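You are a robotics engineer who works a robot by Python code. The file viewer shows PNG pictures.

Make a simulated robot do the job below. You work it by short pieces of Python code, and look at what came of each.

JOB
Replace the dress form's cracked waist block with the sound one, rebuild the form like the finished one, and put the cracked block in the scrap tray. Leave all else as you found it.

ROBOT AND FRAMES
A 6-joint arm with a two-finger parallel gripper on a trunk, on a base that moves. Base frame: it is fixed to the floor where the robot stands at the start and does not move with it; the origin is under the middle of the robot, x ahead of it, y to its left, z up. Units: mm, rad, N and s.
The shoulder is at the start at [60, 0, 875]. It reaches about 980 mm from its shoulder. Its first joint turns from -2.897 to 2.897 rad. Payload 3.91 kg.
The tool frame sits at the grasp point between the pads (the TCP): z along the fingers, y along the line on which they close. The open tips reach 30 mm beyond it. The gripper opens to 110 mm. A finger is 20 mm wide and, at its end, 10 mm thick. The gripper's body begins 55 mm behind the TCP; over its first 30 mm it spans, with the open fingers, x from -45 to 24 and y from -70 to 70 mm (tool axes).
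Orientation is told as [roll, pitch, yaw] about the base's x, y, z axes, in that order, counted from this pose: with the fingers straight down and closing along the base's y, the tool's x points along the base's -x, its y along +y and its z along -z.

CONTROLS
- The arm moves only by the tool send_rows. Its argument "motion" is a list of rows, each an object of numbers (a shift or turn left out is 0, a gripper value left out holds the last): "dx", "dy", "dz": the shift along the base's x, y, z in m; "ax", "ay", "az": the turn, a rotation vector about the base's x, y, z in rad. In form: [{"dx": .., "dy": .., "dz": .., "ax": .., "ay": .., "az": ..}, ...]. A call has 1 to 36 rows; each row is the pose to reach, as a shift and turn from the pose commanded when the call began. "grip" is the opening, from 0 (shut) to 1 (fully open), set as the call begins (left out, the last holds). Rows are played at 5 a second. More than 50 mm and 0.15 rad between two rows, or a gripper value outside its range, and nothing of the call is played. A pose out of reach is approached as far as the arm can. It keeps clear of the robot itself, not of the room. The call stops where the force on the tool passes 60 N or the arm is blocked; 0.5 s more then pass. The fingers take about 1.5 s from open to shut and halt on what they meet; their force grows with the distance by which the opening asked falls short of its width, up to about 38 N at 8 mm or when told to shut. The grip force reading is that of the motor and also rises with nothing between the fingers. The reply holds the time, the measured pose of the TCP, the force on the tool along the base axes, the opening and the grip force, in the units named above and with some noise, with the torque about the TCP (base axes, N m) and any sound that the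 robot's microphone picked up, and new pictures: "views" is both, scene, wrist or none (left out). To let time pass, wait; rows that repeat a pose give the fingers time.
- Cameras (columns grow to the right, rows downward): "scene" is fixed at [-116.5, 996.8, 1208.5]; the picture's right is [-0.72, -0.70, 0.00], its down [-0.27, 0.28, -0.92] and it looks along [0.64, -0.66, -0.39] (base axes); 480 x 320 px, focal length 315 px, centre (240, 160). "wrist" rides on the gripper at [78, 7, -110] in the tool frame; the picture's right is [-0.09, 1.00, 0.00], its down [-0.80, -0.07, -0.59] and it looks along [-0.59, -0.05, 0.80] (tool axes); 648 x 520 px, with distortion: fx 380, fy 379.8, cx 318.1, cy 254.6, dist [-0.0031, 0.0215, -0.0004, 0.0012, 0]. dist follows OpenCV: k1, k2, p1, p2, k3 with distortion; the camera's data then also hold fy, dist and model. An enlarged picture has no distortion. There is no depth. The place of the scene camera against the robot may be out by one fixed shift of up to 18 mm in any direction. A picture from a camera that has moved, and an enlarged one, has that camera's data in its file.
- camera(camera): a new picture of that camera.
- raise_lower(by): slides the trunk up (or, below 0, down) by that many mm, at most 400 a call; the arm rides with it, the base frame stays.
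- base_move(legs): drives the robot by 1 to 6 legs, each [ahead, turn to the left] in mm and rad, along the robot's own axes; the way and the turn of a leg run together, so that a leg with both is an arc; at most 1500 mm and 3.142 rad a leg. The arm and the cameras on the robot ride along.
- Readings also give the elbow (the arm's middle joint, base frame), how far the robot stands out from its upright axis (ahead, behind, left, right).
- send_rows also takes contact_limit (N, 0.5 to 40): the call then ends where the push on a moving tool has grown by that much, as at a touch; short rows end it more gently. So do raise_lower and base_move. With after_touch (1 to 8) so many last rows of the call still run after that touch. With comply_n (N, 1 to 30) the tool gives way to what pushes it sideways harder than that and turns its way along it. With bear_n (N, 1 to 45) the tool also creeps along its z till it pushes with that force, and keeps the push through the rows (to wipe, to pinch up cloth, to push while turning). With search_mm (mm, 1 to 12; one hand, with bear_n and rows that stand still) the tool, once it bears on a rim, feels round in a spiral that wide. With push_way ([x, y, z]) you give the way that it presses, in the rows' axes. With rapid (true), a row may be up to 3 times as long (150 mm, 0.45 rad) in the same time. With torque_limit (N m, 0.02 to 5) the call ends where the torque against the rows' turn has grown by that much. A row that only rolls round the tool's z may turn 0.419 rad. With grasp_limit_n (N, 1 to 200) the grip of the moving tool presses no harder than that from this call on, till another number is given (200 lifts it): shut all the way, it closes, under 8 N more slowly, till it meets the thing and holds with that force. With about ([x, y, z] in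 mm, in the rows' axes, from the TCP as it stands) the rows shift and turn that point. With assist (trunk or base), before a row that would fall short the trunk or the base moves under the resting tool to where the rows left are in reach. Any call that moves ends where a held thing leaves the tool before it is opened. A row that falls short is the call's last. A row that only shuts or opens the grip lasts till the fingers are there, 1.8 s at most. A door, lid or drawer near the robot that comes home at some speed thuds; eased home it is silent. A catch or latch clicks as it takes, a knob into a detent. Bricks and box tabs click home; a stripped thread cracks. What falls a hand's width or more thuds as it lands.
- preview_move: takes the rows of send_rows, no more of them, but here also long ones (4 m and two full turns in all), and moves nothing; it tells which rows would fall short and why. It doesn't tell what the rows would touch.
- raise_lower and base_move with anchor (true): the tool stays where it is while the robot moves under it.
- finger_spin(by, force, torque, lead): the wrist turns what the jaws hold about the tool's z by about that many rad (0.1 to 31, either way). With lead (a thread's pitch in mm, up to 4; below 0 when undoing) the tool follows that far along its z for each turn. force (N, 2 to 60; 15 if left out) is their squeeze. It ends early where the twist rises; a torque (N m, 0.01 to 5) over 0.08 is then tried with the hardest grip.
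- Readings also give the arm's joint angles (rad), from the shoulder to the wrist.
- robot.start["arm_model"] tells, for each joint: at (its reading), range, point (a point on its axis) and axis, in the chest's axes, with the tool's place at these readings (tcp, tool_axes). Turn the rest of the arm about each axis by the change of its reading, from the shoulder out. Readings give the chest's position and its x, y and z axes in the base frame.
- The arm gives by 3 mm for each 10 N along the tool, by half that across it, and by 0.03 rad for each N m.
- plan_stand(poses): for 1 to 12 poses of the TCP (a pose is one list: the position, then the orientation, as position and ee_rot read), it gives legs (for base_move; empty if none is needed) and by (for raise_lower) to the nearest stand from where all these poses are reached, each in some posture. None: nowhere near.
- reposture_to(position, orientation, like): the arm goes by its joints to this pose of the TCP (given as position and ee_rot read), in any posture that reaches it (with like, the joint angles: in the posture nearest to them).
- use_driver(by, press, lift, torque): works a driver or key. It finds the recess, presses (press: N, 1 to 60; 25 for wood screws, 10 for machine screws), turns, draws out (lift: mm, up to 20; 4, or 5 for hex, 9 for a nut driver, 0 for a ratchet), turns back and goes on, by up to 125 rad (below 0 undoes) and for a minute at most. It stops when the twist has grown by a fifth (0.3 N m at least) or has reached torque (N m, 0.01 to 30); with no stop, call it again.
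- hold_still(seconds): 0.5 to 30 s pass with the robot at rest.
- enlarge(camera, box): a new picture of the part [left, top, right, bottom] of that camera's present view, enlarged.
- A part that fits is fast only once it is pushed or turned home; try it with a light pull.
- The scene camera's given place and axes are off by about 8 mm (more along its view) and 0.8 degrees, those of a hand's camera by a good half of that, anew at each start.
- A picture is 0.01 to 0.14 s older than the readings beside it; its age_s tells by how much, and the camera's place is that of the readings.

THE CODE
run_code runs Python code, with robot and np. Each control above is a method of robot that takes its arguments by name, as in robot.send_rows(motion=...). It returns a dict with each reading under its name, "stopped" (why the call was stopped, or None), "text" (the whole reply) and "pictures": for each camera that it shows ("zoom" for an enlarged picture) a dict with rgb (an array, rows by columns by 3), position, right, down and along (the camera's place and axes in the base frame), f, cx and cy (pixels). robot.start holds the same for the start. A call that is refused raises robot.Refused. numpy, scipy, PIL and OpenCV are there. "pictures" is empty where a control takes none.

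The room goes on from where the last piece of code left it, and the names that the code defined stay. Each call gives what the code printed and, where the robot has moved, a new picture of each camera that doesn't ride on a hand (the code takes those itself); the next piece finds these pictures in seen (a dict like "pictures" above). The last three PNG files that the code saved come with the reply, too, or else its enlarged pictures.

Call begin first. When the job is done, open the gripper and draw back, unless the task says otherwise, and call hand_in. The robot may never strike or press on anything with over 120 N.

Request:
begin()

```text
The code runs in /workdir/runs/start0.
time_s: 0.0
position: [317.5, -289.6, 882.4]
ee_rot: [-0.001, -0.001, 0.0]
force: [0.0, -0.2, 1.0]
wrist_torque: [-0.01, -0.02, 0.0]
opening: 109.9
grip_force: 0.0
joint angles: [0.845, 0.066, 0.0, 2.126, 0.0, 0.949, -0.845]
elbow: [99.9, -47.3, 1272.7]
trunk travel left (down, up): [-300.0, 310.0]
robot x, y, heading: [1.2, 1.7, 0.001]
stands out: [375.0, 260.0, 267.0, 360.0]
chest position: [1.2, 0.6, 875.1]
chest axes: [[1.0, 0.0001, 0.0], [-0.0001, 1.0, 0.0], [0.0, 0.0, 1.0]]
at 0 s; pictures: scene
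```

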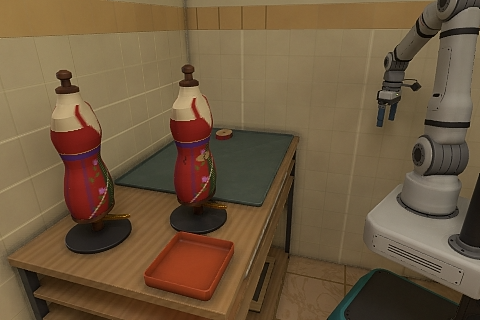

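```python
print(robot.start.keys())
print(robot.start.get('arm_model'))
for k,v in robot.start['pictures'].items():
    print(k,{a:b for a,b in v.items() if a!='rgb'})
r=robot.enlarge(camera='scene',box=[140,50,290,250])
r=robot.enlarge(camera='scene',box=[20,55,170,265])
r=robot.enlarge(camera='scene',box=[195,115,255,155])
```

```text
dict_keys(['stopped', 'text', 'time_s', 'position', 'ee_rot', 'force', 'wrist_torque', 'opening', 'grip_force', 'joint angles', 'elbow', 'trunk travel left (down, up)', 'robot x, y, heading', 'stands out', 'chest position', 'chest axes', 'pictures', 'arm_model'])
{'at': [0.84509, 0.06702, 0.0, 2.12564, 0.0, 0.94894, -0.84509], 'range': [[-2.86234, 2.86234], [-1.46608, 2.05949], [0.0, 0.0], [0.03491, 2.56563], [-2.86234, 2.86234], [-2.00713, 2.00713], [-3.00197, 3.00197]], 'point': [[60.0, 0.0, -159.8], [60.0, 0.0, 0.2], [65.3, -6.0, 119.9], [102.8, -48.3, 396.7], [181.3, -136.7, 358.5], [317.0, -289.7, 211.9], [317.0, -289.7, 141.9]], 'axis': [[0.0, 0.0, -1.0], [0.7481, 0.6636, 0.0], [0.0, 0.0, 0.0], [0.7481, 0.6636, 0.0], [0.5394, -0.608, -0.5826], [0.748, 0.6636, 0.0], [0.0, 0.0001, -1.0]], 'slides': [False, False, False, False, False, False, False], 'tcp': [317.0, -289.7, 6.9], 'tool_axes': [[-1.0, 0.0, 0.0], [0.0, 1.0, 0.0001], [0.0, 0.0001, -1.0]]}
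scene {'position': array([-116.5,  996.8, 1208.5]), 'right': array([-0.718, -0.696,  0.   ]), 'down': array([-0.2699,  0.2785, -0.9217]), 'along': array([ 0.6415, -0.6618, -0.3878]), 'f': 314.9, 'cx': 240.0, 'cy': 160.0, 'age_s': 0.026}
wrist {'position': array([ 238.7, -283.8,  991.1]), 'right': array([ 9.030e-02,  9.959e-01, -8.000e-04]), 'down': array([ 0.8014, -0.0722,  0.5936]), 'along': array([ 0.5911, -0.0542, -0.8048]), 'f': 380.0, 'cx': 318.1, 'cy': 254.6, 'fy': 379.8, 'dist': array([-0.0031,  0.0215, -0.0004,  0.0012,  0.    ]), 'model': 'radial', 'age_s': 0.023}
at 0 s; pictures: 002_zoom.png, 003_zoom.png, 004_zoom.png
```

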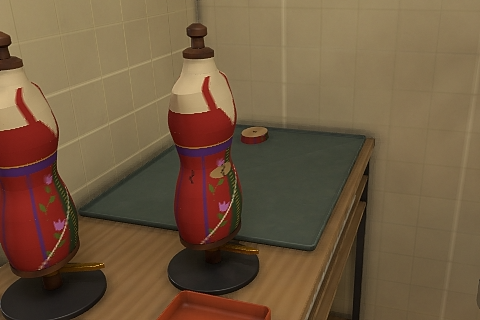

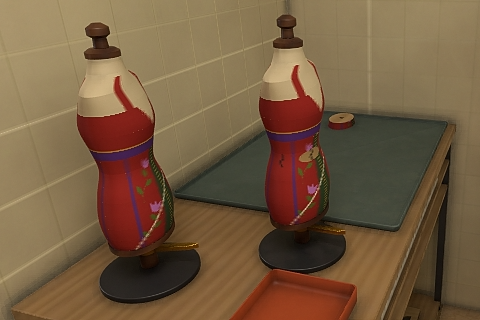

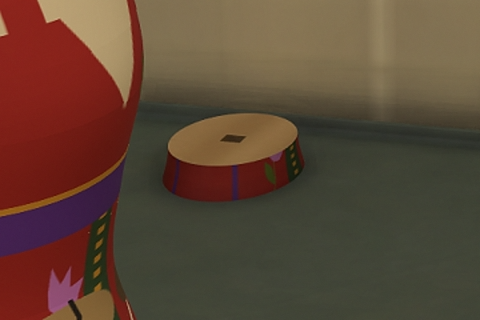

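```python
from PIL import Image
import cv2
def save(img,name,scale=1):
    im=Image.fromarray(np.asarray(img).astype(np.uint8))
    if scale!=1: im=im.resize((int(im.width*scale),int(im.height*scale)),Image.LANCZOS)
    im.save(name)
def zm(cam,box):
    r=robot.enlarge(camera=cam,box=box)
    return r['pictures']['zoom']
a=zm('scene',[150,60,240,120]);b=zm('scene',[150,120,240,180]);c=zm('scene',[150,180,240,240])
A=np.vstack([a['rgb'],b['rgb'],c['rgb']])
a=zm('scene',[35,65,140,135]);b=zm('scene',[35,135,140,205]);c=zm('scene',[35,195,140,265])
B=np.vstack([a['rgb'],b['rgb'],c['rgb']])
save(np.hstack([B,A]),'forms.png')
w=robot.camera(camera='wrist')['pictures']['wrist']
save(w['rgb'],'w.png')
```

```text
at 0 s; pictures: forms.png, w.png
```

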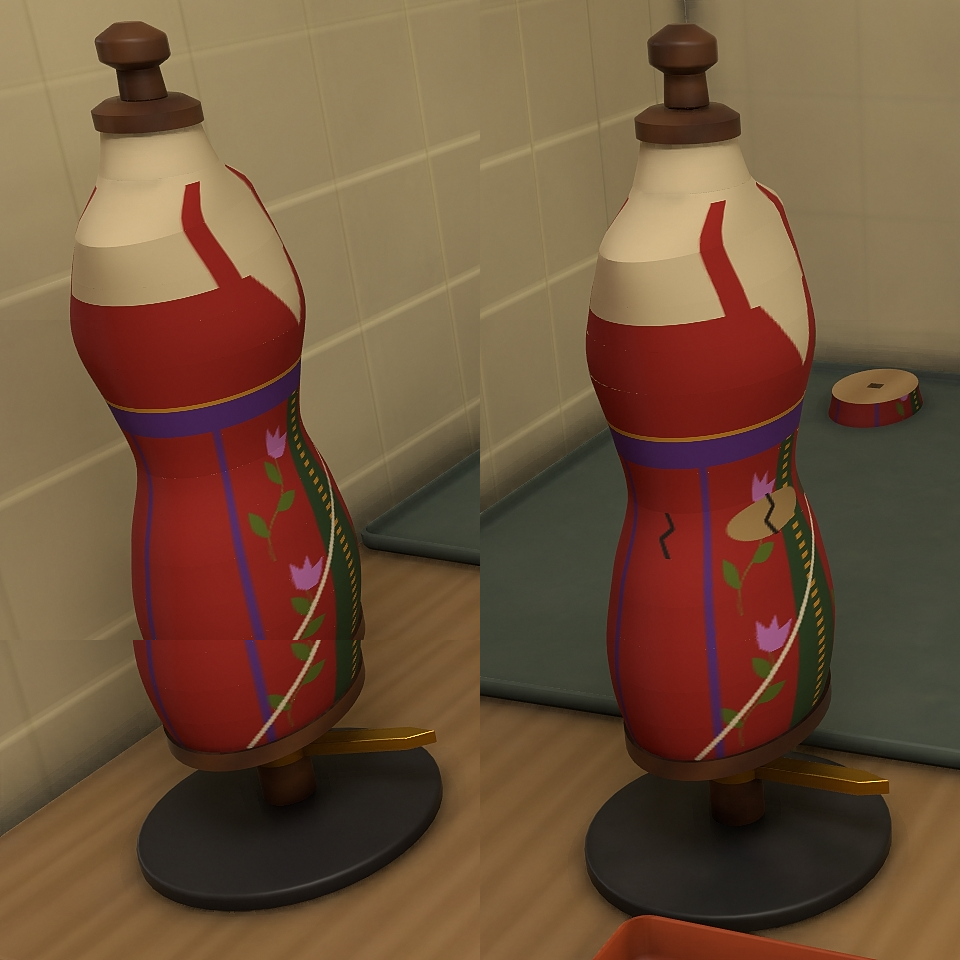

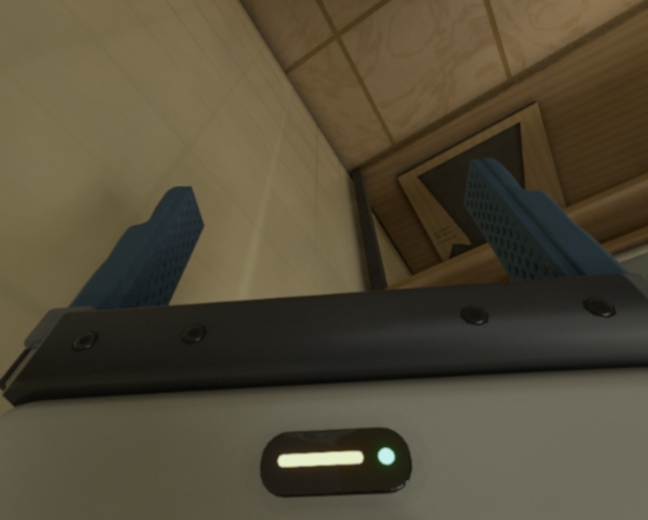

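```python
from scipy.spatial.transform import Rotation as Rot
def ray(p,u,v):
    x=(u-p['cx'])/p['f']; y=(v-p['cy'])/p.get('fy',p['f'])
    if 'dist' in p and p.get('dist') is not None:
        K=np.array([[p['f'],0,p['cx']],[0,p.get('fy',p['f']),p['cy']],[0,0,1]])
        x,y=cv2.undistortPoints(np.array([[[u,v]]],float),K,np.array(p['dist'],float))[0,0]
    d=np.array(p['along'])+x*np.array(p['right'])+y*np.array(p['down'])
    return np.array(p['position'],float),d/np.linalg.norm(d)
def onz(p,u,v,z):
    o,d=ray(p,u,v); return o+d*(z-o[2])/d[2]
def proj(p,P):
    q=np.atleast_2d(np.array(P,float))-np.array(p['position'])
    c=np.stack([q@np.array(p['right']),q@np.array(p['down']),q@np.array(p['along'])],1)
    x=c[:,0]/c[:,2];y=c[:,1]/c[:,2]
    if p.get('dist') is not None:
        k1,k2,p1,p2,k3=p['dist']; r2=x*x+y*y; g=1+k1*r2+k2*r2**2+k3*r2**3
        x,y=x*g+2*p1*x*y+p2*(r2+2*x*x), y*g+p1*(r2+2*y*y)+2*p2*x*y
    return np.stack([p['cx']+p['f']*x,p['cy']+p.get('fy',p['f'])*y],1).squeeze()
def tri(obs):
    A=np.zeros((3,3));b=np.zeros(3)
    rs=[ray(*o) for o in obs]
    for o,d in rs:
        M=np.eye(3)-np.outer(d,d);A+=M;b+=M@o
    P=np.linalg.solve(A,b)
    return P,[float(np.linalg.norm(np.cross(P-o,d))) for o,d in rs]
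S=robot.start['pictures']['scene']
print(onz(S,287,254,0))
for z in (550,600,650,700,750):
    print(z,[onz(S,*uv,z)[:2].round() for uv in [(299,137),(232,316),(8,258),(198,217),(98,235),(190,268),(224,135)]])
print(tri([(S,287,254),(w,357,172)]))
save(robot.camera(camera='scene')['pictures']['scene']['rgb'],'s.png',2.5)
```

```text
[ 710.70021906 -247.45170094    0.        ]
550 [array([ 966., -673.]), array([294., 602.]), array([944., 936.]), array([701., 381.]), array([860., 691.]), array([504., 570.]), array([1347., -361.])]
600 [array([ 884., -546.]), array([263., 632.]), array([863., 941.]), array([639., 428.]), array([786., 715.]), array([457., 603.]), array([1236., -258.])]
650 [array([ 801., -419.]), array([231., 662.]), array([783., 945.]), array([577., 475.]), array([712., 738.]), array([409., 635.]), array([1125., -154.])]
700 [array([ 719., -292.]), array([200., 692.]), array([702., 950.]), array([515., 521.]), array([638., 761.]), array([362., 668.]), array([1014.,  -51.])]
750 [array([ 637., -166.]), array([169., 722.]), array([622., 954.]), array([453., 568.]), array([564., 784.]), array([315., 700.]), array([903.,  52.])]
(array([ 684.5718861 , -217.205991  ,   27.95712584]), [5.9476807554143605, 5.947680755414444])
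at 0 s; pictures: s.png
```

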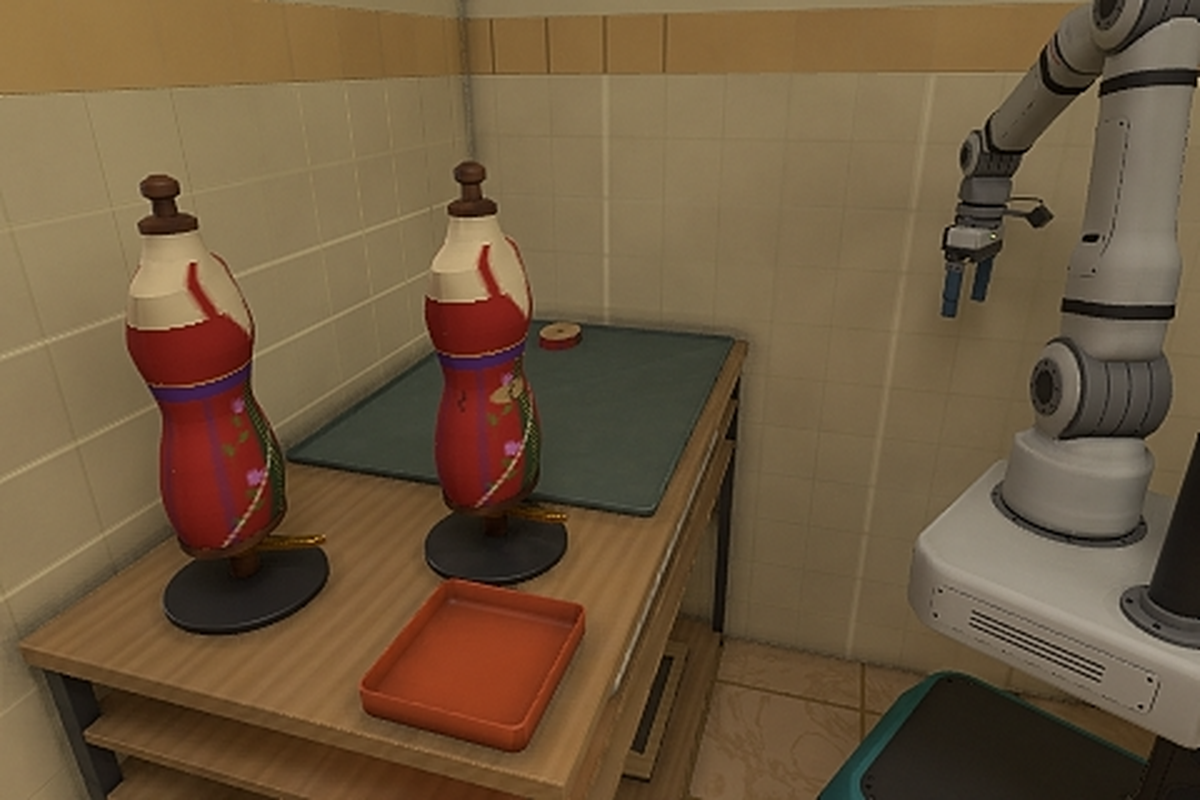

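```python
AM=robot.start['arm_model']
q0=np.array(AM['at']);PT=np.array(AM['point']);AX=np.array(AM['axis']);RG=np.array(AM['range'])
TCP0=np.array(AM['tcp']);R0=np.array(AM['tool_axes']).T
JI=[0,1,3,4,5,6]
def fk(q,all=False):
    R=np.eye(3);t=np.zeros(3);pts=[]
    for i in range(7):
        pts.append(R@PT[i]+t)
        if i==2: continue
        Ri=Rot.from_rotvec(AX[i]/np.linalg.norm(AX[i])*(q[i]-q0[i])).as_matrix()
        t=R@(PT[i]-Ri@PT[i])+t;R=R@Ri
    if all: return R@TCP0+t,R@R0,np.array(pts)
    return R@TCP0+t,R@R0
print(fk(np.zeros(7),True))
RD=np.diag([-1.,1,-1])
def rpy2R(e): return Rot.from_euler('xyz',e).as_matrix()@RD
def R2rpy(R): return Rot.from_matrix(R@RD.T).as_euler('xyz')
ims=[]
for y in (62,102,142,182):
    ims.append(zm('scene',[162,y,222,y+40])['rgb'])
save(np.vstack(ims),'c.png')
```

```text
(array([6.00417269e+01, 2.32924990e-02, 9.75101409e+02]), array([[ 9.99999985e-01,  1.59775896e-04,  6.74733763e-05],
       [-1.59784011e-04,  9.99999985e-01,  1.20295471e-04],
       [-6.74541543e-05, -1.20306251e-04,  9.99999995e-01]]), array([[ 6.00000000e+01,  0.00000000e+00, -1.59800000e+02],
       [ 6.00000000e+01,  0.00000000e+00,  2.00000000e-01],
       [ 5.99713418e+01, -1.66671589e-02,  1.20167408e+02],
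       [ 9.78362859e+01, -3.67464912e-02,  4.00131737e+02],
       [ 6.00137925e+01,  3.04084249e-02,  5.18476591e+02],
       [ 6.00331340e+01,  1.67767383e-02,  7.70101410e+02],
       [ 6.00326202e+01,  2.05526102e-02,  8.40101410e+02]]))
at 0 s; pictures: c.png
```

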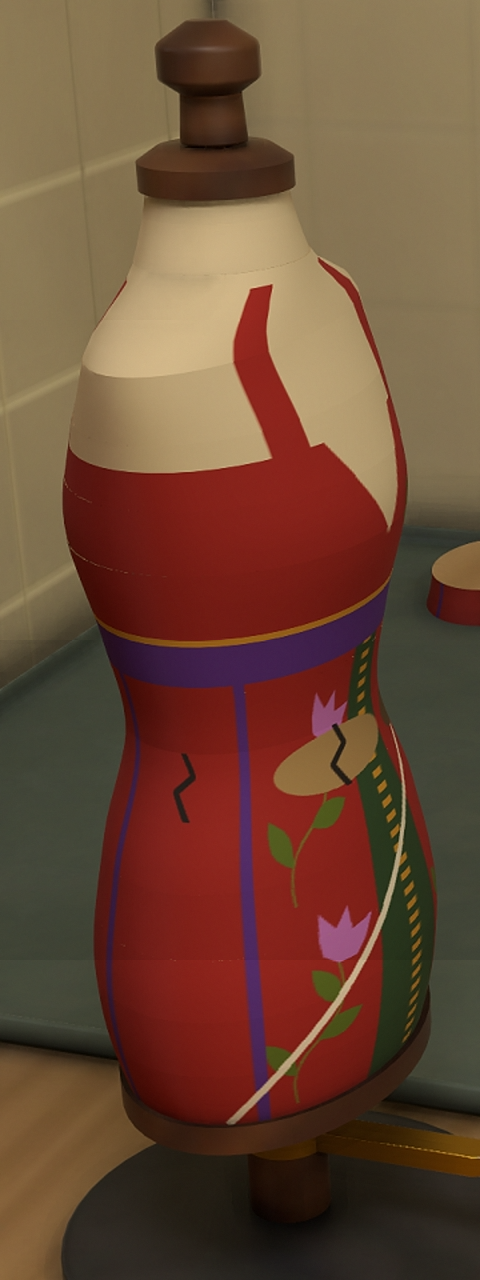

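```python
from scipy.optimize import least_squares
ST={'r':robot.start}
def upd(r):
    if 'position' in r: ST['r']=r
    return r
def pose():
    r=ST['r'];return np.array(r['position'],float),rpy2R(r['ee_rot'])
def chest():
    r=ST['r'];return np.array(r['chest position'],float),np.array(r['chest axes'],float).T
def joints(): return np.array(ST['r']['joint angles'],float)
def toolR(az,dip,cam_up=True):
    # az: heading of fingers (deg), dip: angle below horizontal (deg)
    a=np.radians(az);d=np.radians(dip)
    f=np.array([np.cos(a),np.sin(a),0]);u=np.array([0,0,1.])
    z=f*np.cos(d)-u*np.sin(d);x=f*np.sin(d)+u*np.cos(d)
    if not cam_up:x=-x
    return np.stack([x,np.cross(z,x),z],1)
def ik(p,R,qi,ch=None):
    c,C=ch if ch is not None else chest()
    pl=C.T@(np.array(p)-c);Rl=C.T@R
    def res(x):
        q=np.zeros(7);q[JI]=x;pp,RR=fk(q)
        return np.r_[(pp-pl)/200,Rot.from_matrix(RR@Rl.T).as_rotvec()]
    s=least_squares(res,np.array(qi)[JI],method='lm')
    q=np.zeros(7);q[JI]=s.x
    return q,np.linalg.norm(s.fun)
def margin(q): return min(min(q[i]-RG[i,0],RG[i,1]-q[i]) for i in JI)
def rows_to(wps,step=40,astep=0.12,p0=None,Rs=None):
    if p0 is None: p0,Rs=pose()
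    out=[];pa,Ra=p0,Rs
    for pb,Rb in wps:
        pb=np.array(pb,float)
        if Rb is None:Rb=Ra
        rv=Rot.from_matrix(Rb@Ra.T).as_rotvec()
        n=max(1,int(np.ceil(max(np.linalg.norm(pb-pa)/step,np.linalg.norm(rv)/astep))))
        for k in range(1,n+1):
            out.append((pa+(pb-pa)*k/n,Rot.from_rotvec(rv*k/n).as_matrix()@Ra))
        pa,Ra=pb,Rb
    return out
def mk(poses,p0,Rs):
    rows=[]
    for p,R in poses:
        d=(p-p0)/1000;a=Rot.from_matrix(R@Rs.T).as_rotvec()
        rows.append(dict(dx=float(d[0]),dy=float(d[1]),dz=float(d[2]),ax=float(a[0]),ay=float(a[1]),az=float(a[2])))
    return rows
def sim(wps,q=None,p0=None,Rs=None,ch=None,verbose=True):
    q=joints() if q is None else q
    mm=9;jump=0;sing=9;err=0
    for p,R in rows_to(wps,p0=p0,Rs=Rs):
        qn,e=ik(p,R,q,ch);jump=max(jump,np.abs(qn-q).max());q=qn
        mm=min(mm,margin(q));sing=min(sing,abs(q[5]));err=max(err,e)
    if verbose: print('q',q.round(2),'margin %.2f jump %.2f sing %.2f err %.3f'%(mm,jump,sing,err))
    return q,mm,jump,sing,err
def brief(r):
    print('t',r.get('time_s'),'pos',r['position'],'rot',r['ee_rot'],'F',r['force'],'T',r['wrist_torque'],'open',r['opening'],'gf',r['grip_force'],'stop',r['stopped'])
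r=upd(robot.raise_lower(by=250));print(r['text'])
sim([([330,0,1150],toolR(0,90,False)),([250,400,1120],toolR(28,50,False))])
```

```text
time_s: 3.5
position: [318.1, -289.8, 1131.7]
ee_rot: [-0.001, -0.001, 0.0]
force: [-0.2, -0.2, 0.0]
wrist_torque: [0.0, -0.02, -0.02]
opening: 109.9
grip_force: 0.1
joint angles: [0.845, 0.065, 0.0, 2.124, 0.0, 0.955, -0.845]
elbow: [100.8, -47.9, 1517.6]
trunk travel left (down, up): [-550.0, 60.0]
robot x, y, heading: [1.2, 1.7, 0.001]
stands out: [375.0, 260.0, 268.0, 359.0]
chest position: [-0.2, 0.1, 1123.4]
chest axes: [[1.0, 0.0001, 0.0001], [-0.0001, 1.0, -0.0001], [-0.0001, 0.0001, 1.0]]
q [-1.36  0.07  0.    2.32 -1.14  0.57  1.81] margin 0.06 jump 0.21 sing 0.53 err 0.000
at 4 s; pictures: scene
```

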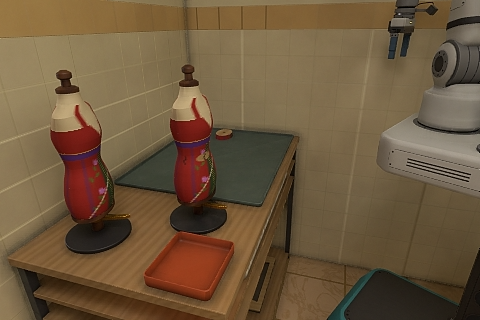

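```python
def move(wps,step=40,astep=0.12,grip=None,hold=0,quiet=False,**kw):
    p0,Rs=pose()
    P=rows_to(wps,step,astep,p0,Rs)
    P+= [P[-1]]*hold
    r=None
    while P:
        ch,P=P[:36],P[36:]
        a=dict(motion=mk(ch,p0,Rs),**kw)
        if grip is not None:a['grip']=grip
        r=upd(robot.send_rows(**a))
        if r['stopped']: break
        p0,Rs=ch[-1]
    if not quiet or r['stopped']: brief(r)
    return r
def wcam(name=None,scale=1,flip=False):
    p=robot.camera(camera='wrist')['pictures']['wrist']
    if name: save(p['rgb'][::-1,::-1] if flip else p['rgb'],name,scale)
    return p
wp=[([380,0,1150],toolR(0,90,False)),([330,300,1120],toolR(28,60,False)),([270,420,1070],toolR(28,40,False))]
sim(wp)
p0,Rs=pose()
print(robot.preview_move(motion=mk(wp,p0,Rs))['text'])
```

```text
q [-1.37  0.25  0.    2.37 -1.74  0.64  2.44] margin 0.15 jump 0.49 sing 0.38 err 0.000
every row is in reach
at 4 s; pictures: scene
```

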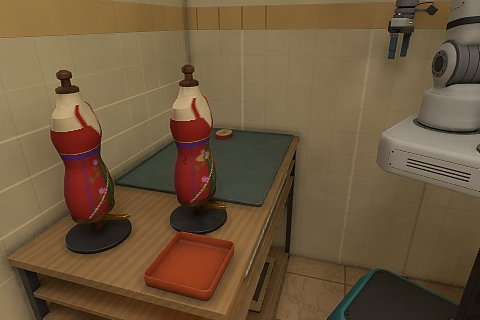

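```python
r=move(wp[:2],step=35,astep=0.1)
W1=wcam('w1.png',1.5,True)
r=move(wp[2:],step=25,astep=0.06,hold=2)
print(r['text'])
W2=wcam('w2.png',1.5,True)
```

```text
t 7.6 pos [325.8, 302.5, 1120.3] rot [0.002, -0.523, 0.491] F [0.5, -0.1, 0.2] T [0.02, -0.02, 0.01] open 109.9 gf 0.1 stop None
t 9.5 pos [272.1, 416.8, 1071.4] rot [0.002, -0.87, 0.489] F [0.3, 0.5, 0.7] T [0.04, 0.02, 0.03] open 109.9 gf 0.1 stop None
time_s: 9.5
position: [272.1, 416.8, 1071.4]
ee_rot: [0.002, -0.87, 0.489]
force: [0.3, 0.5, 0.7]
mean force: [-0.24, 0.29, 0.13]
wrist_torque: [0.04, 0.02, 0.03]
opening: 109.9
grip_force: 0.1
joint angles: [-1.358, 0.239, 0.0, 2.374, -1.745, 0.632, 2.436]
elbow: [86.4, 126.1, 1504.0]
joints allow a turn about the tool's z of: [0.524, -5.411]
trunk travel left (down, up): [-550.0, 60.0]
robot x, y, heading: [1.2, 1.7, 0.001]
stands out: [329.0, 260.0, 489.0, 263.0]
chest position: [-0.2, 0.2, 1123.4]
chest axes: [[1.0, 0.0001, 0.0001], [-0.0001, 1.0, -0.0002], [-0.0001, 0.0002, 1.0]]
at 9 s; pictures: scene, w1.png, w2.png
```

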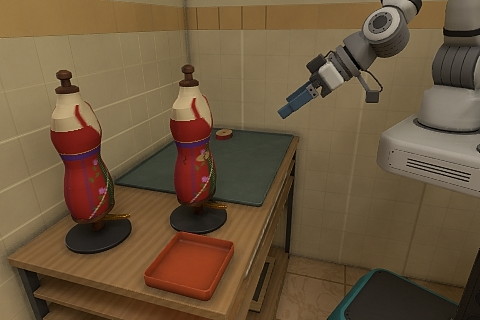

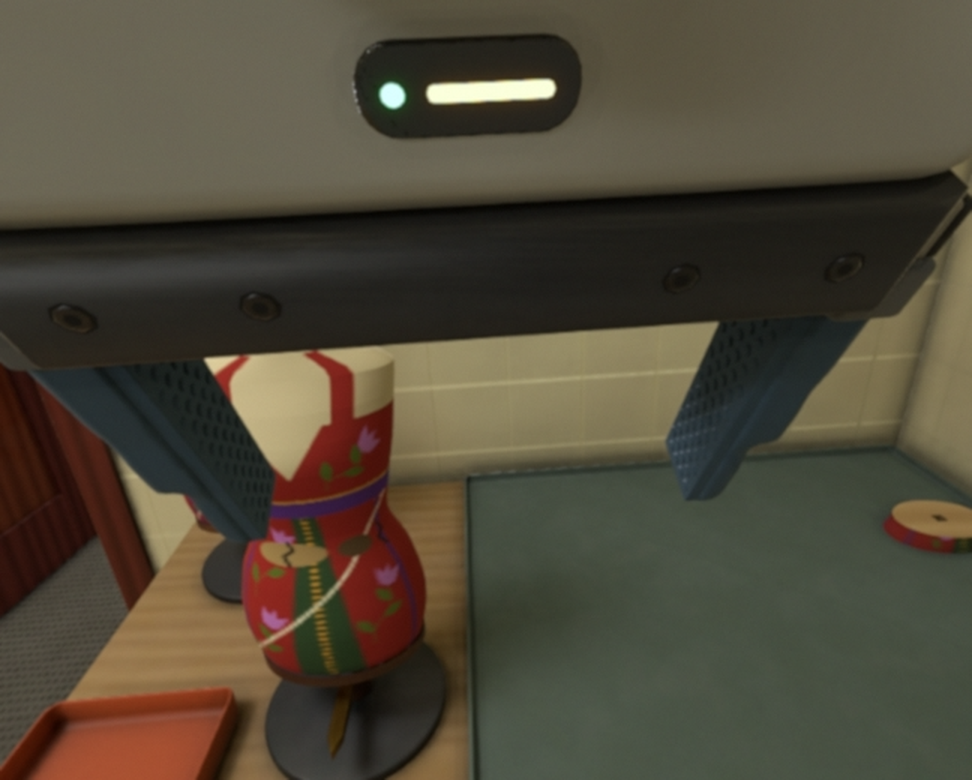

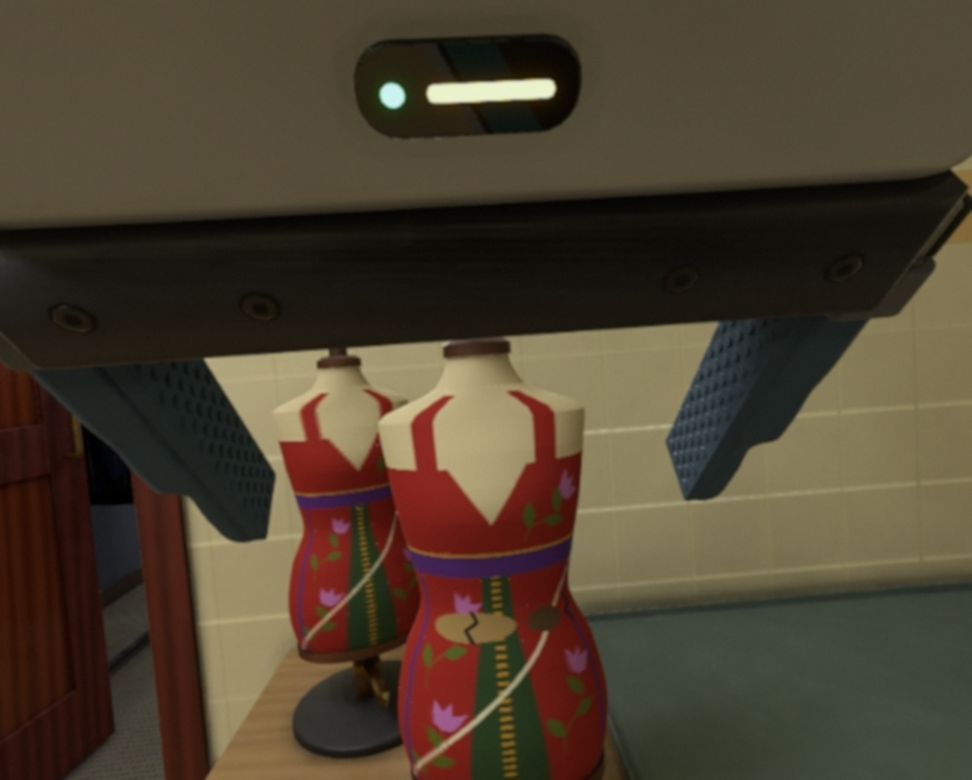

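```python
def fl(u,v,s=1.5): return (647-(u/s-0.5+0.5/s)+0, 519-(v/s-0.5+0.5/s))
Z1=zm('wrist',[230,0,420,152]);Z2=zm('wrist',[230,148,420,300])
print(Z1['rgb'].shape,{a:b for a,b in Z1.items() if a!='rgb'})
save(np.vstack([Z1['rgb'],Z2['rgb']])[::-1,::-1],'z.png')
print('V neck',tri([(W1,*fl(290,481)),(W2,*fl(491,525)),(S,162+389/8,62+532/8)]))
print('V neck w',tri([(W1,*fl(290,481)),(W2,*fl(491,525))]))
print('pointer tip',tri([(W1,*fl(335,752)),(S,150+(888-480)/5.333,60+787/5.333)]))
print('hole',tri([(W1,*fl(940,518)),(S,195+233/8,115+139/8)]))
print('mat corner',tri([(W1,*fl(467,477)),(S,287/2.5,459/2.5)]))
```

```text
(520, 648, 3) {'position': array([ 149.8,  359.9, 1080.4]), 'right': array([-0.419 ,  0.9053,  0.0689]), 'down': array([ 0.0883, -0.0349,  0.9954]), 'along': array([ 0.9037,  0.4232, -0.0653]), 'f': 1296.4, 'cx': 300.7, 'cy': 867.8, 'age_s': 0.051}
V neck (array([453.27877138, 511.64194691, 979.46744651]), [2.0601093725732587, 2.1837593271840663, 0.9146448557922608])
V neck w (array([445.64683614, 505.82244874, 983.46173391]), [0.05628856159445403, 0.05628856159442552])
pointer tip (array([421.69973424, 494.32812135, 759.64893677]), [0.2699435515857993, 0.26994355158587696])
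hole (array([947.42721576,   7.78216142, 741.02663198]), [1.7794252282619716, 1.7794252282621508])
mat corner (array([863.86943372, 604.16105056, 717.89347705]), [3.061485964907483, 3.061485964907455])
at 9 s; pictures: z.png
```

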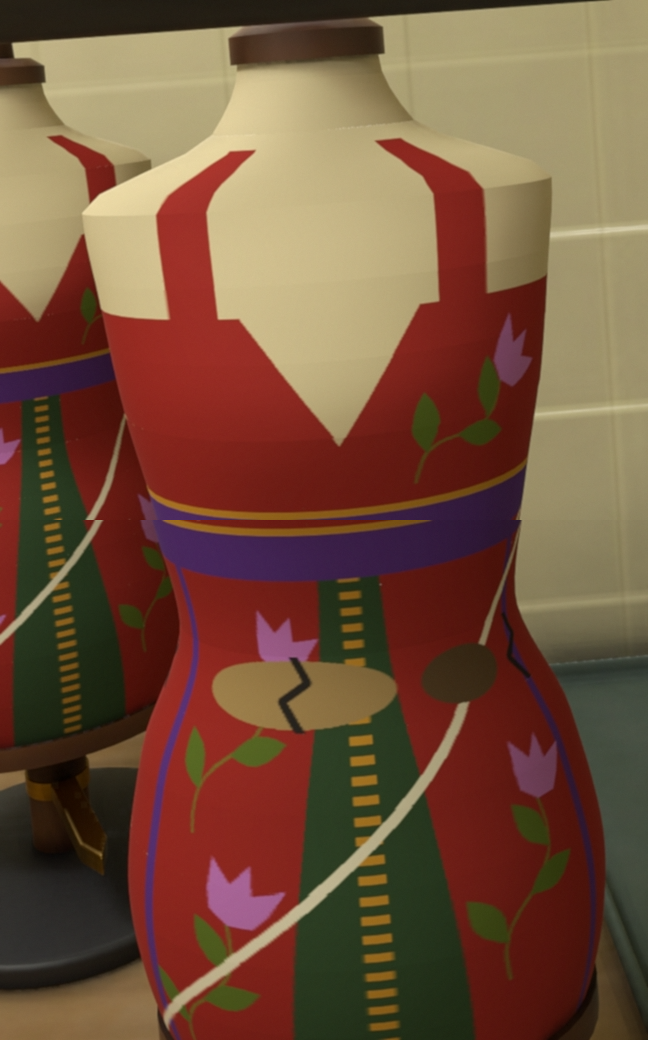

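```python
def allik(p,R,ch=None,n=40):
    rng=np.random.default_rng(0);out=[]
    for k in range(n):
        qi=rng.uniform(RG[:,0],RG[:,1]+1e-9)
        q,e=ik(p,R,qi,ch);q=(q+np.pi)%(2*np.pi)-np.pi
        if e<1e-3 and margin(q)>0 and not any(np.abs(q-o).max()<0.05 for o in out): out.append(q)
    return out
nv=np.array([0.88,0.475,0]);ev=np.array([-0.475,0.88,0])
for name,p,az in [('top',[500,515,1150],118),('waist',[500,515,910],118),('m1',620*nv+40*ev,118),('m2',930*nv+40*ev,118),('m3',620*nv-200*ev,118),('m3',620*nv-200*ev,60),('m4',930*nv-200*ev,118),('m4',930*nv-200*ev,60),('sound',[930,0,0],30),('sound',[947,-10,0],90),('tray',[340,660,780],118)]:
    p=np.array(p,float)
    if p[2]==0:p[2]=745
    print(name,p.round(),az)
    for q in allik(p,toolR(az,30),n=25): print('    ',q.round(2),round(margin(q),2))
```

```text
top [ 500.  515. 1150.] 118
     [-0.6   0.72  0.    1.36 -2.   -1.24 -1.98] 0.77
     [-0.6   0.72  0.    1.36  1.14  1.24  1.17] 0.77
waist [500. 515. 910.] 118
     [-0.6   1.09  0.    1.37 -1.84 -1.11 -2.37] 0.64
     [-0.6   1.09  0.    1.37  1.3   1.11  0.78] 0.9
m1 [527. 330. 745.] 118
     [-0.3   1.35  0.    1.39 -1.95 -1.16 -2.71] 0.29
     [-0.3   1.35  0.    1.39  1.19  1.16  0.43] 0.71
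m2 [799. 477. 745.] 118
m3 [641. 118. 745.] 118
     [0.06 1.51 0.   0.94 0.84 1.47 0.58] 0.54
     [ 0.06  1.51  0.    0.94 -2.3  -1.47 -2.57] 0.44
m3 [641. 118. 745.] 60
     [0.07 1.27 0.   1.7  1.92 0.98 0.19] 0.79
     [ 0.07  1.27  0.    1.7  -1.22 -0.98 -2.96] 0.05
m4 [913. 266. 745.] 118
m4 [913. 266. 745.] 60
sound [930.   0. 745.] 30
     [0.12 1.8  0.   0.28 1.38 0.56 1.43] 0.24
     [0.12 1.88 0.   0.11 1.25 0.58 1.58] 0.08
     [ 0.12  1.8   0.    0.28 -1.76 -0.56 -1.71] 0.24
     [ 0.12  1.88  0.    0.11 -1.89 -0.58 -1.56] 0.08
sound [947. -10. 745.] 90
tray [340. 660. 780.] 118
     [-0.94  1.34  0.    1.27 -1.48 -0.9  -2.51] 0.49
     [-0.94  1.34  0.    1.27  1.66  0.9   0.63] 0.72
at 9 s; pictures: none, as the robot has not moved
```

```python
wp=[([330,300,1120],toolR(28,60,False)),([380,100,1170],toolR(10,90,False))]
sim(wp)
r=move(wp,step=30,astep=0.08,hold=2)
print(r['text'])
Wd=wcam('wd.png',1.5,True)
```

```text
q [-0.3  -0.11  0.    2.19  0.    1.05  0.13] margin 0.15 jump 0.48 sing 0.38 err 0.000
t 12.6 pos [381.9, 102.4, 1168.1] rot [0.0, -0.001, 0.17] F [-0.1, -0.1, 0.2] T [0.01, 0.03, 0.01] open 109.9 gf 0.0 stop None
time_s: 12.6
position: [381.9, 102.4, 1168.1]
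ee_rot: [0.0, -0.001, 0.17]
force: [-0.1, -0.1, 0.2]
mean force: [0.01, -0.73, 0.15]
wrist_torque: [0.01, 0.03, 0.01]
opening: 109.9
grip_force: 0.0
joint angles: [-0.305, -0.101, 0.0, 2.192, 0.0, 1.049, 0.136]
elbow: [60.8, -1.5, 1523.7]
joints allow a turn about the tool's z of: [2.793, -3.142]
trunk travel left (down, up): [-550.0, 60.0]
robot x, y, heading: [1.2, 1.7, 0.001]
stands out: [434.0, 260.0, 268.0, 263.0]
chest position: [-0.2, 0.2, 1123.4]
chest axes: [[1.0, 0.0001, 0.0001], [-0.0001, 1.0, -0.0002], [-0.0001, 0.0002, 1.0]]
at 13 s; pictures: scene, wd.png
```

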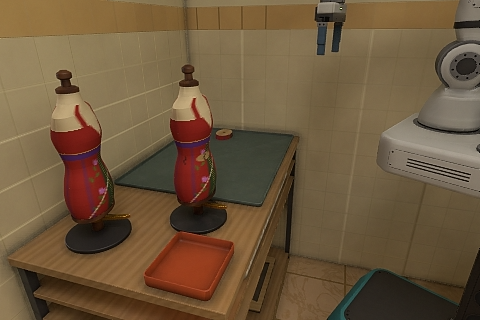

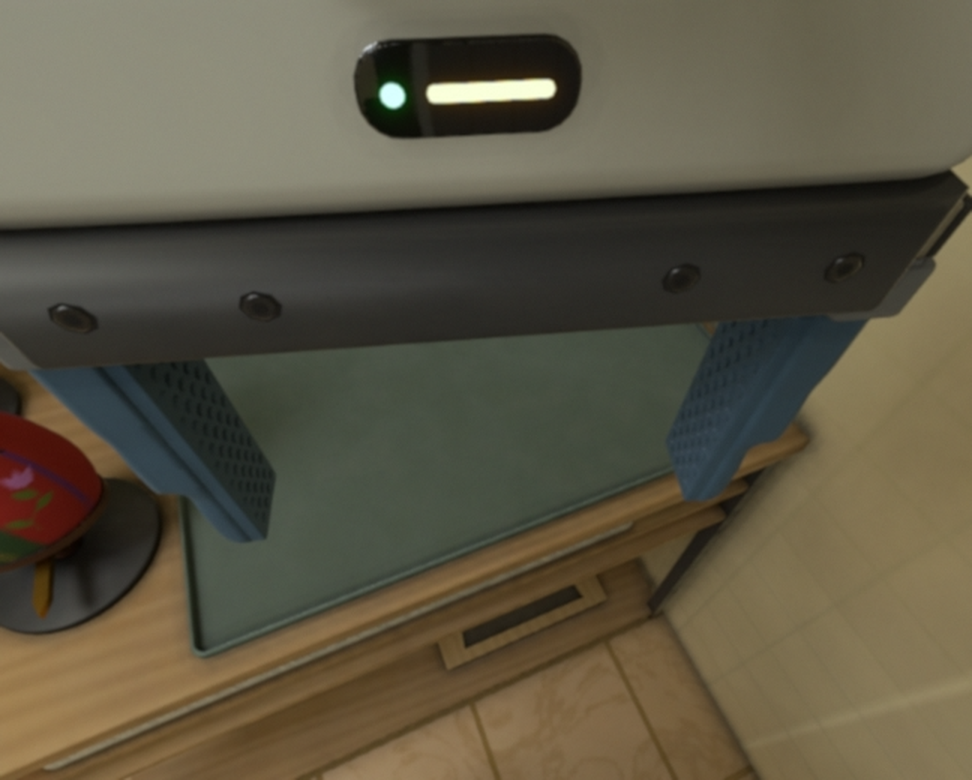

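```python
print('mat near-left corner',tri([(Wd,*fl(202,655)),(S,652/2.5,516/2.5)]))
print('table corner',tri([(Wd,*fl(808,441)),(S,748/2.5,343/2.5)]))
print('handle end',tri([(Wd,*fl(47,768)),(S,612/2.5,695/2.5)]))
print('pointer tip',tri([(Wd,*fl(42,617)),(W1,*fl(335,754)),(S,150+(888-480)/5.333,60+787/5.333)]))
for uv in [(47,765),(630,524),(808,441),(202,655),(670,472)]:
    P=onz(Wd,*fl(*uv),715);print(uv,P.round(),(P@nv).round(),(P@ev).round())
```

```text
mat near-left corner (array([403.53494376, 370.11801799, 716.32392135]), [0.8191458526928265, 0.8191458526928007])
table corner (array([ 680.5857918 , -236.51911405,  721.1720567 ]), [1.012065922310245, 1.012065922310259])
handle end (array([315.52868821, 531.28174713, 608.03049063]), [1.4616153761718955, 1.4616153761718573])
pointer tip (array([418.25519059, 495.08525286, 761.09229954]), [3.2818384186369935, 2.9628208921572727, 1.6049393369519291])
(47, 765) [314. 462. 715.] 496.0 257.0
(630, 524) [563. -28. 715.] 482.0 -292.0
(808, 441) [ 684. -240.  715.] 487.0 -536.0
(202, 655) [403. 370. 715.] 531.0 134.0
(670, 472) [629. -77. 715.] 517.0 -366.0
at 13 s; pictures: none, as the robot has not moved
```

```python
r=upd(robot.base_move(legs=[[0,0.468]]));print(r['text'])
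if not r['stopped']:
    r=upd(robot.base_move(legs=[[95,0]],contact_limit=15));print(r['text'])
```

```text
time_s: 15.0
position: [297.8, 260.6, 1169.0]
ee_rot: [-0.003, 0.001, 0.635]
force: [-0.6, 0.5, 0.0]
wrist_torque: [0.01, 0.0, 0.01]
opening: 109.9
grip_force: 0.0
joint angles: [-0.307, -0.101, 0.0, 2.192, -0.002, 1.052, 0.138]
elbow: [53.5, 23.4, 1521.4]
trunk travel left (down, up): [-548.0, 62.0]
robot x, y, heading: [-0.4, 0.0, 0.462]
stands out: [434.0, 260.0, 268.0, 263.0]
chest position: [0.7, -1.2, 1124.0]
chest axes: [[0.8942, 0.4477, 0.0001], [-0.4477, 0.8942, -0.0002], [-0.0002, 0.0002, 1.0]]
time_s: 17.7
position: [382.6, 303.5, 1167.9]
ee_rot: [-0.002, 0.002, 0.636]
force: [-0.4, 0.5, 0.3]
wrist_torque: [0.01, 0.03, 0.04]
opening: 109.9
grip_force: 0.1
joint angles: [-0.307, -0.101, 0.0, 2.192, -0.002, 1.052, 0.138]
elbow: [140.3, 69.2, 1526.2]
trunk travel left (down, up): [-548.0, 62.0]
robot x, y, heading: [86.1, 38.3, 0.467]
stands out: [435.0, 260.0, 267.0, 263.0]
chest position: [87.7, 41.7, 1122.5]
chest axes: [[0.8931, 0.4499, -0.0005], [-0.4499, 0.8931, 0.0], [0.0004, 0.0002, 1.0]]
at 18 s; pictures: scene
```

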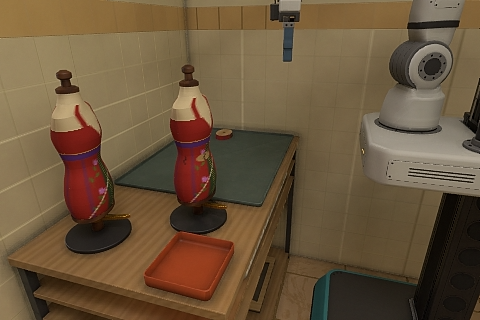

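```python
AZN=26.8
nv=np.array([np.cos(np.radians(AZN)),np.sin(np.radians(AZN)),0]);ev=np.array([-nv[1],nv[0],0]);uz=np.array([0,0,1.])
def T(n,e,z): return n*nv+e*ev+z*uz
def toT(P): P=np.array(P);return np.array([P@nv,P@ev,P[2]])
move([(T(520,-20,1290),toolR(AZN,90,False))],hold=1)
r=upd(robot.raise_lower(by=-120));print(r['text'])
print('form',toT([490,535,0]),'sound',toT([947,8,741]))
for name,p,az,dip in [('top',T(680,235,1150),117,30),('waist',T(680,235,910),117,30),('cap',T(680,255,1200),207,90),
   ('a',T(600,30,745),117,30),('b',T(740,30,745),117,30),('c',T(880,30,745),87,30),('c',T(950,30,745),67,30),('d',T(600,-130,745),117,30),('e',T(740,-130,745),97,30),('f',T(880,-130,745),77,30),
   ('g',T(600,-270,745),87,30),('h',T(740,-270,745),77,30),('sound',T(849,-400,750),-73,30),('sound',T(849,-410,750),-73,50),('tray',T(610,440,780),117,30)]:
    print(name,toT(p).round(),az,dip)
    for q in allik(p,toolR(az,dip),n=20):
        if q[5]>0: print('    ',q.round(2),round(margin(q),2))
```

```text
t 19.2 pos [471.1, 218.2, 1289.8] rot [0.003, -0.005, 0.466] F [0.9, 0.3, -0.1] T [0.0, 0.0, -0.01] open 109.9 gf 0.0 stop None
time_s: 21.2
position: [472.1, 215.4, 1169.1]
ee_rot: [0.001, -0.005, 0.466]
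force: [0.3, -0.2, -0.1]
wrist_torque: [-0.02, 0.0, -0.01]
opening: 109.9
grip_force: 0.0
joint angles: [0.047, -0.117, 0.0, 1.874, 0.003, 1.379, -0.047]
elbow: [130.0, 62.9, 1403.3]
trunk travel left (down, up): [-428.0, 182.0]
robot x, y, heading: [86.1, 38.3, 0.467]
stands out: [467.0, 260.0, 267.0, 263.0]
chest position: [85.9, 41.9, 1003.6]
chest axes: [[0.8931, 0.4499, 0.0], [-0.4499, 0.8931, 0.0], [0.0, 0.0, 1.0]]
form [678.58653531 256.60341793   0.        ] sound [ 848.8857904  -419.84034449  741.        ]
top [ 680.  235. 1150.] 117 30
     [-0.11  0.35  0.    1.63  1.12  1.28  1.26] 0.73
waist [680. 235. 910.] 117 30
     [-0.11  0.68  0.    1.84  1.32  1.09  0.71] 0.73
cap [ 680.  255. 1200.] 207 90
     [-0.46  0.48  0.    1.02 -0.    1.64  0.45] 0.37
a [600.  30. 745.] 117 30
     [0.32 0.97 0.   1.95 1.14 1.13 0.23] 0.61
b [740.  30. 745.] 117 30
     [0.24 1.12 0.   1.47 1.08 1.25 0.56] 0.76
c [880.  30. 745.] 87 30
     [0.19 1.2  0.   1.26 1.46 0.97 0.8 ] 0.86
c [950.  30. 745.] 67 30
     [0.12 1.24 0.   1.18 1.74 0.7  0.86] 0.82
d [ 600. -130.  745.] 117 30
     [0.6  1.04 0.   1.71 0.83 1.29 0.33] 0.71
e [ 740. -130.  745.] 97 30
     [0.51 1.12 0.   1.47 1.15 1.21 0.58] 0.8
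f [ 880. -130.  745.] 77 30
     [0.41 1.24 0.   1.17 1.39 1.01 0.86] 0.82
g [ 600. -270.  745.] 87 30
     [0.87 1.05 0.   1.67 1.04 1.23 0.42] 0.78
h [ 740. -270.  745.] 77 30
     [0.71 1.15 0.   1.39 1.24 1.15 0.67] 0.85
sound [ 849. -400.  750.] -73 30
     [ 0.3   1.62  0.    0.31 -1.11  1.29 -1.31] 0.27
sound [ 849. -410.  750.] -73 50
tray [610. 440. 780.] 117 30
     [-0.53  0.94  0.    1.79  1.83  0.89  0.45] 0.77
at 21 s; pictures: scene
```

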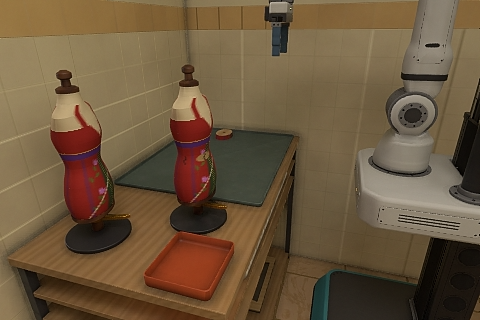

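```python
wp=[(T(620,-40,1150),toolR(160,75)),(T(680,0,1120),toolR(117,40)),(T(680,50,1100),toolR(117,5))]
sim(wp)
r=move(wp,step=30,astep=0.08,hold=2)
V1=wcam('v1.png',1.5)
print(joints())
```

```text
q [0.28 0.54 0.   1.73 1.32 1.73 0.84] margin 0.28 jump 0.09 sing 1.40 err 0.000
t 28.2 pos [585.2, 352.5, 1097.8] rot [0.044, 1.482, -1.06] F [-0.5, 0.7, -0.8] T [-0.04, 0.01, -0.01] open 109.9 gf 0.1 stop None
[0.279 0.543 0.    1.73  1.319 1.726 0.833]
at 28 s; pictures: scene, v1.png
```

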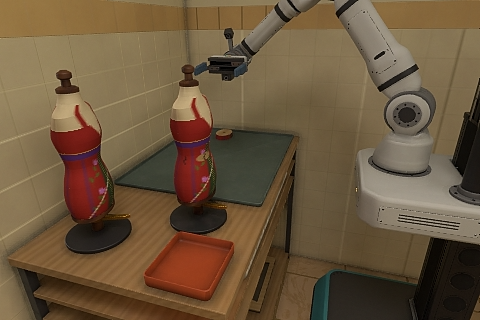

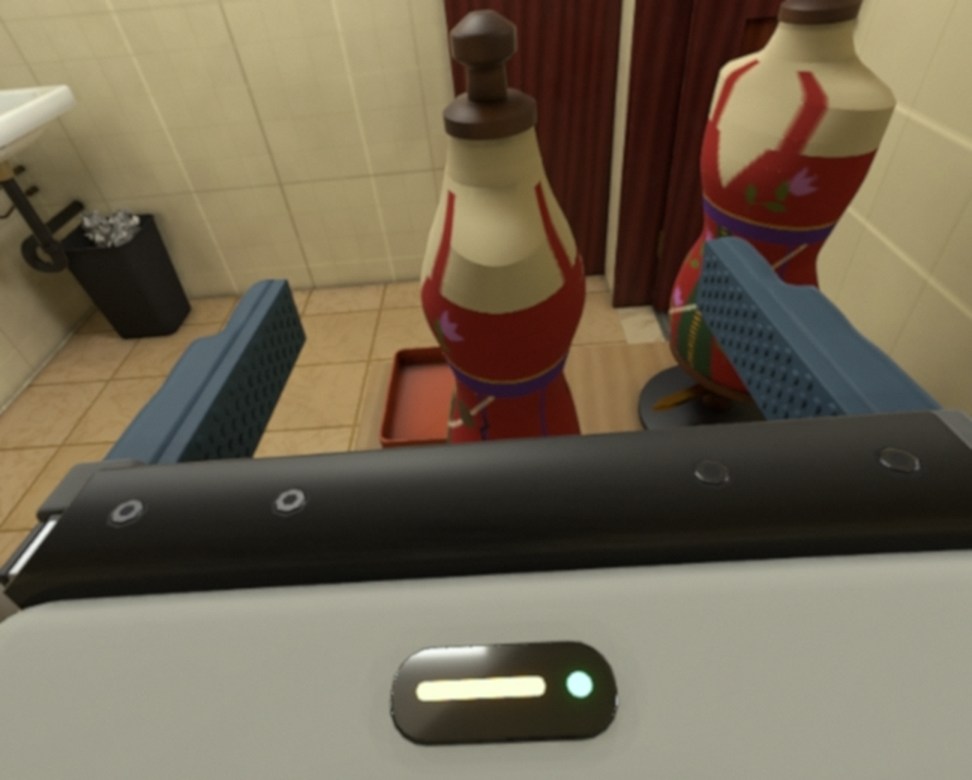

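```python
ZA=zm('wrist',[235,0,435,160]);ZB=zm('wrist',[235,140,435,300])
save(np.vstack([ZA['rgb'],ZB['rgb']]),'z1.png')
wp=[(T(680,50,1000),toolR(117,-10))]
sim(wp)
r=move(wp,step=25,astep=0.06,hold=2)
V2=wcam('v2.png',1.5)
ZC=zm('wrist',[235,0,435,160]);ZD=zm('wrist',[235,140,435,300])
save(np.vstack([ZC['rgb'],ZD['rgb']]),'z2.png')
```

```text
q [0.28 0.8  0.   1.77 1.43 1.87 0.58] margin 0.14 jump 0.09 sing 1.77 err 0.000
t 29.7 pos [584.5, 350.7, 1001.8] rot [3.133, 1.393, 2.036] F [-0.6, 0.3, -0.1] T [-0.03, -0.02, 0.0] open 109.9 gf 0.0 stop None
at 30 s; pictures: scene, z1.png, v2.png, z2.png
```

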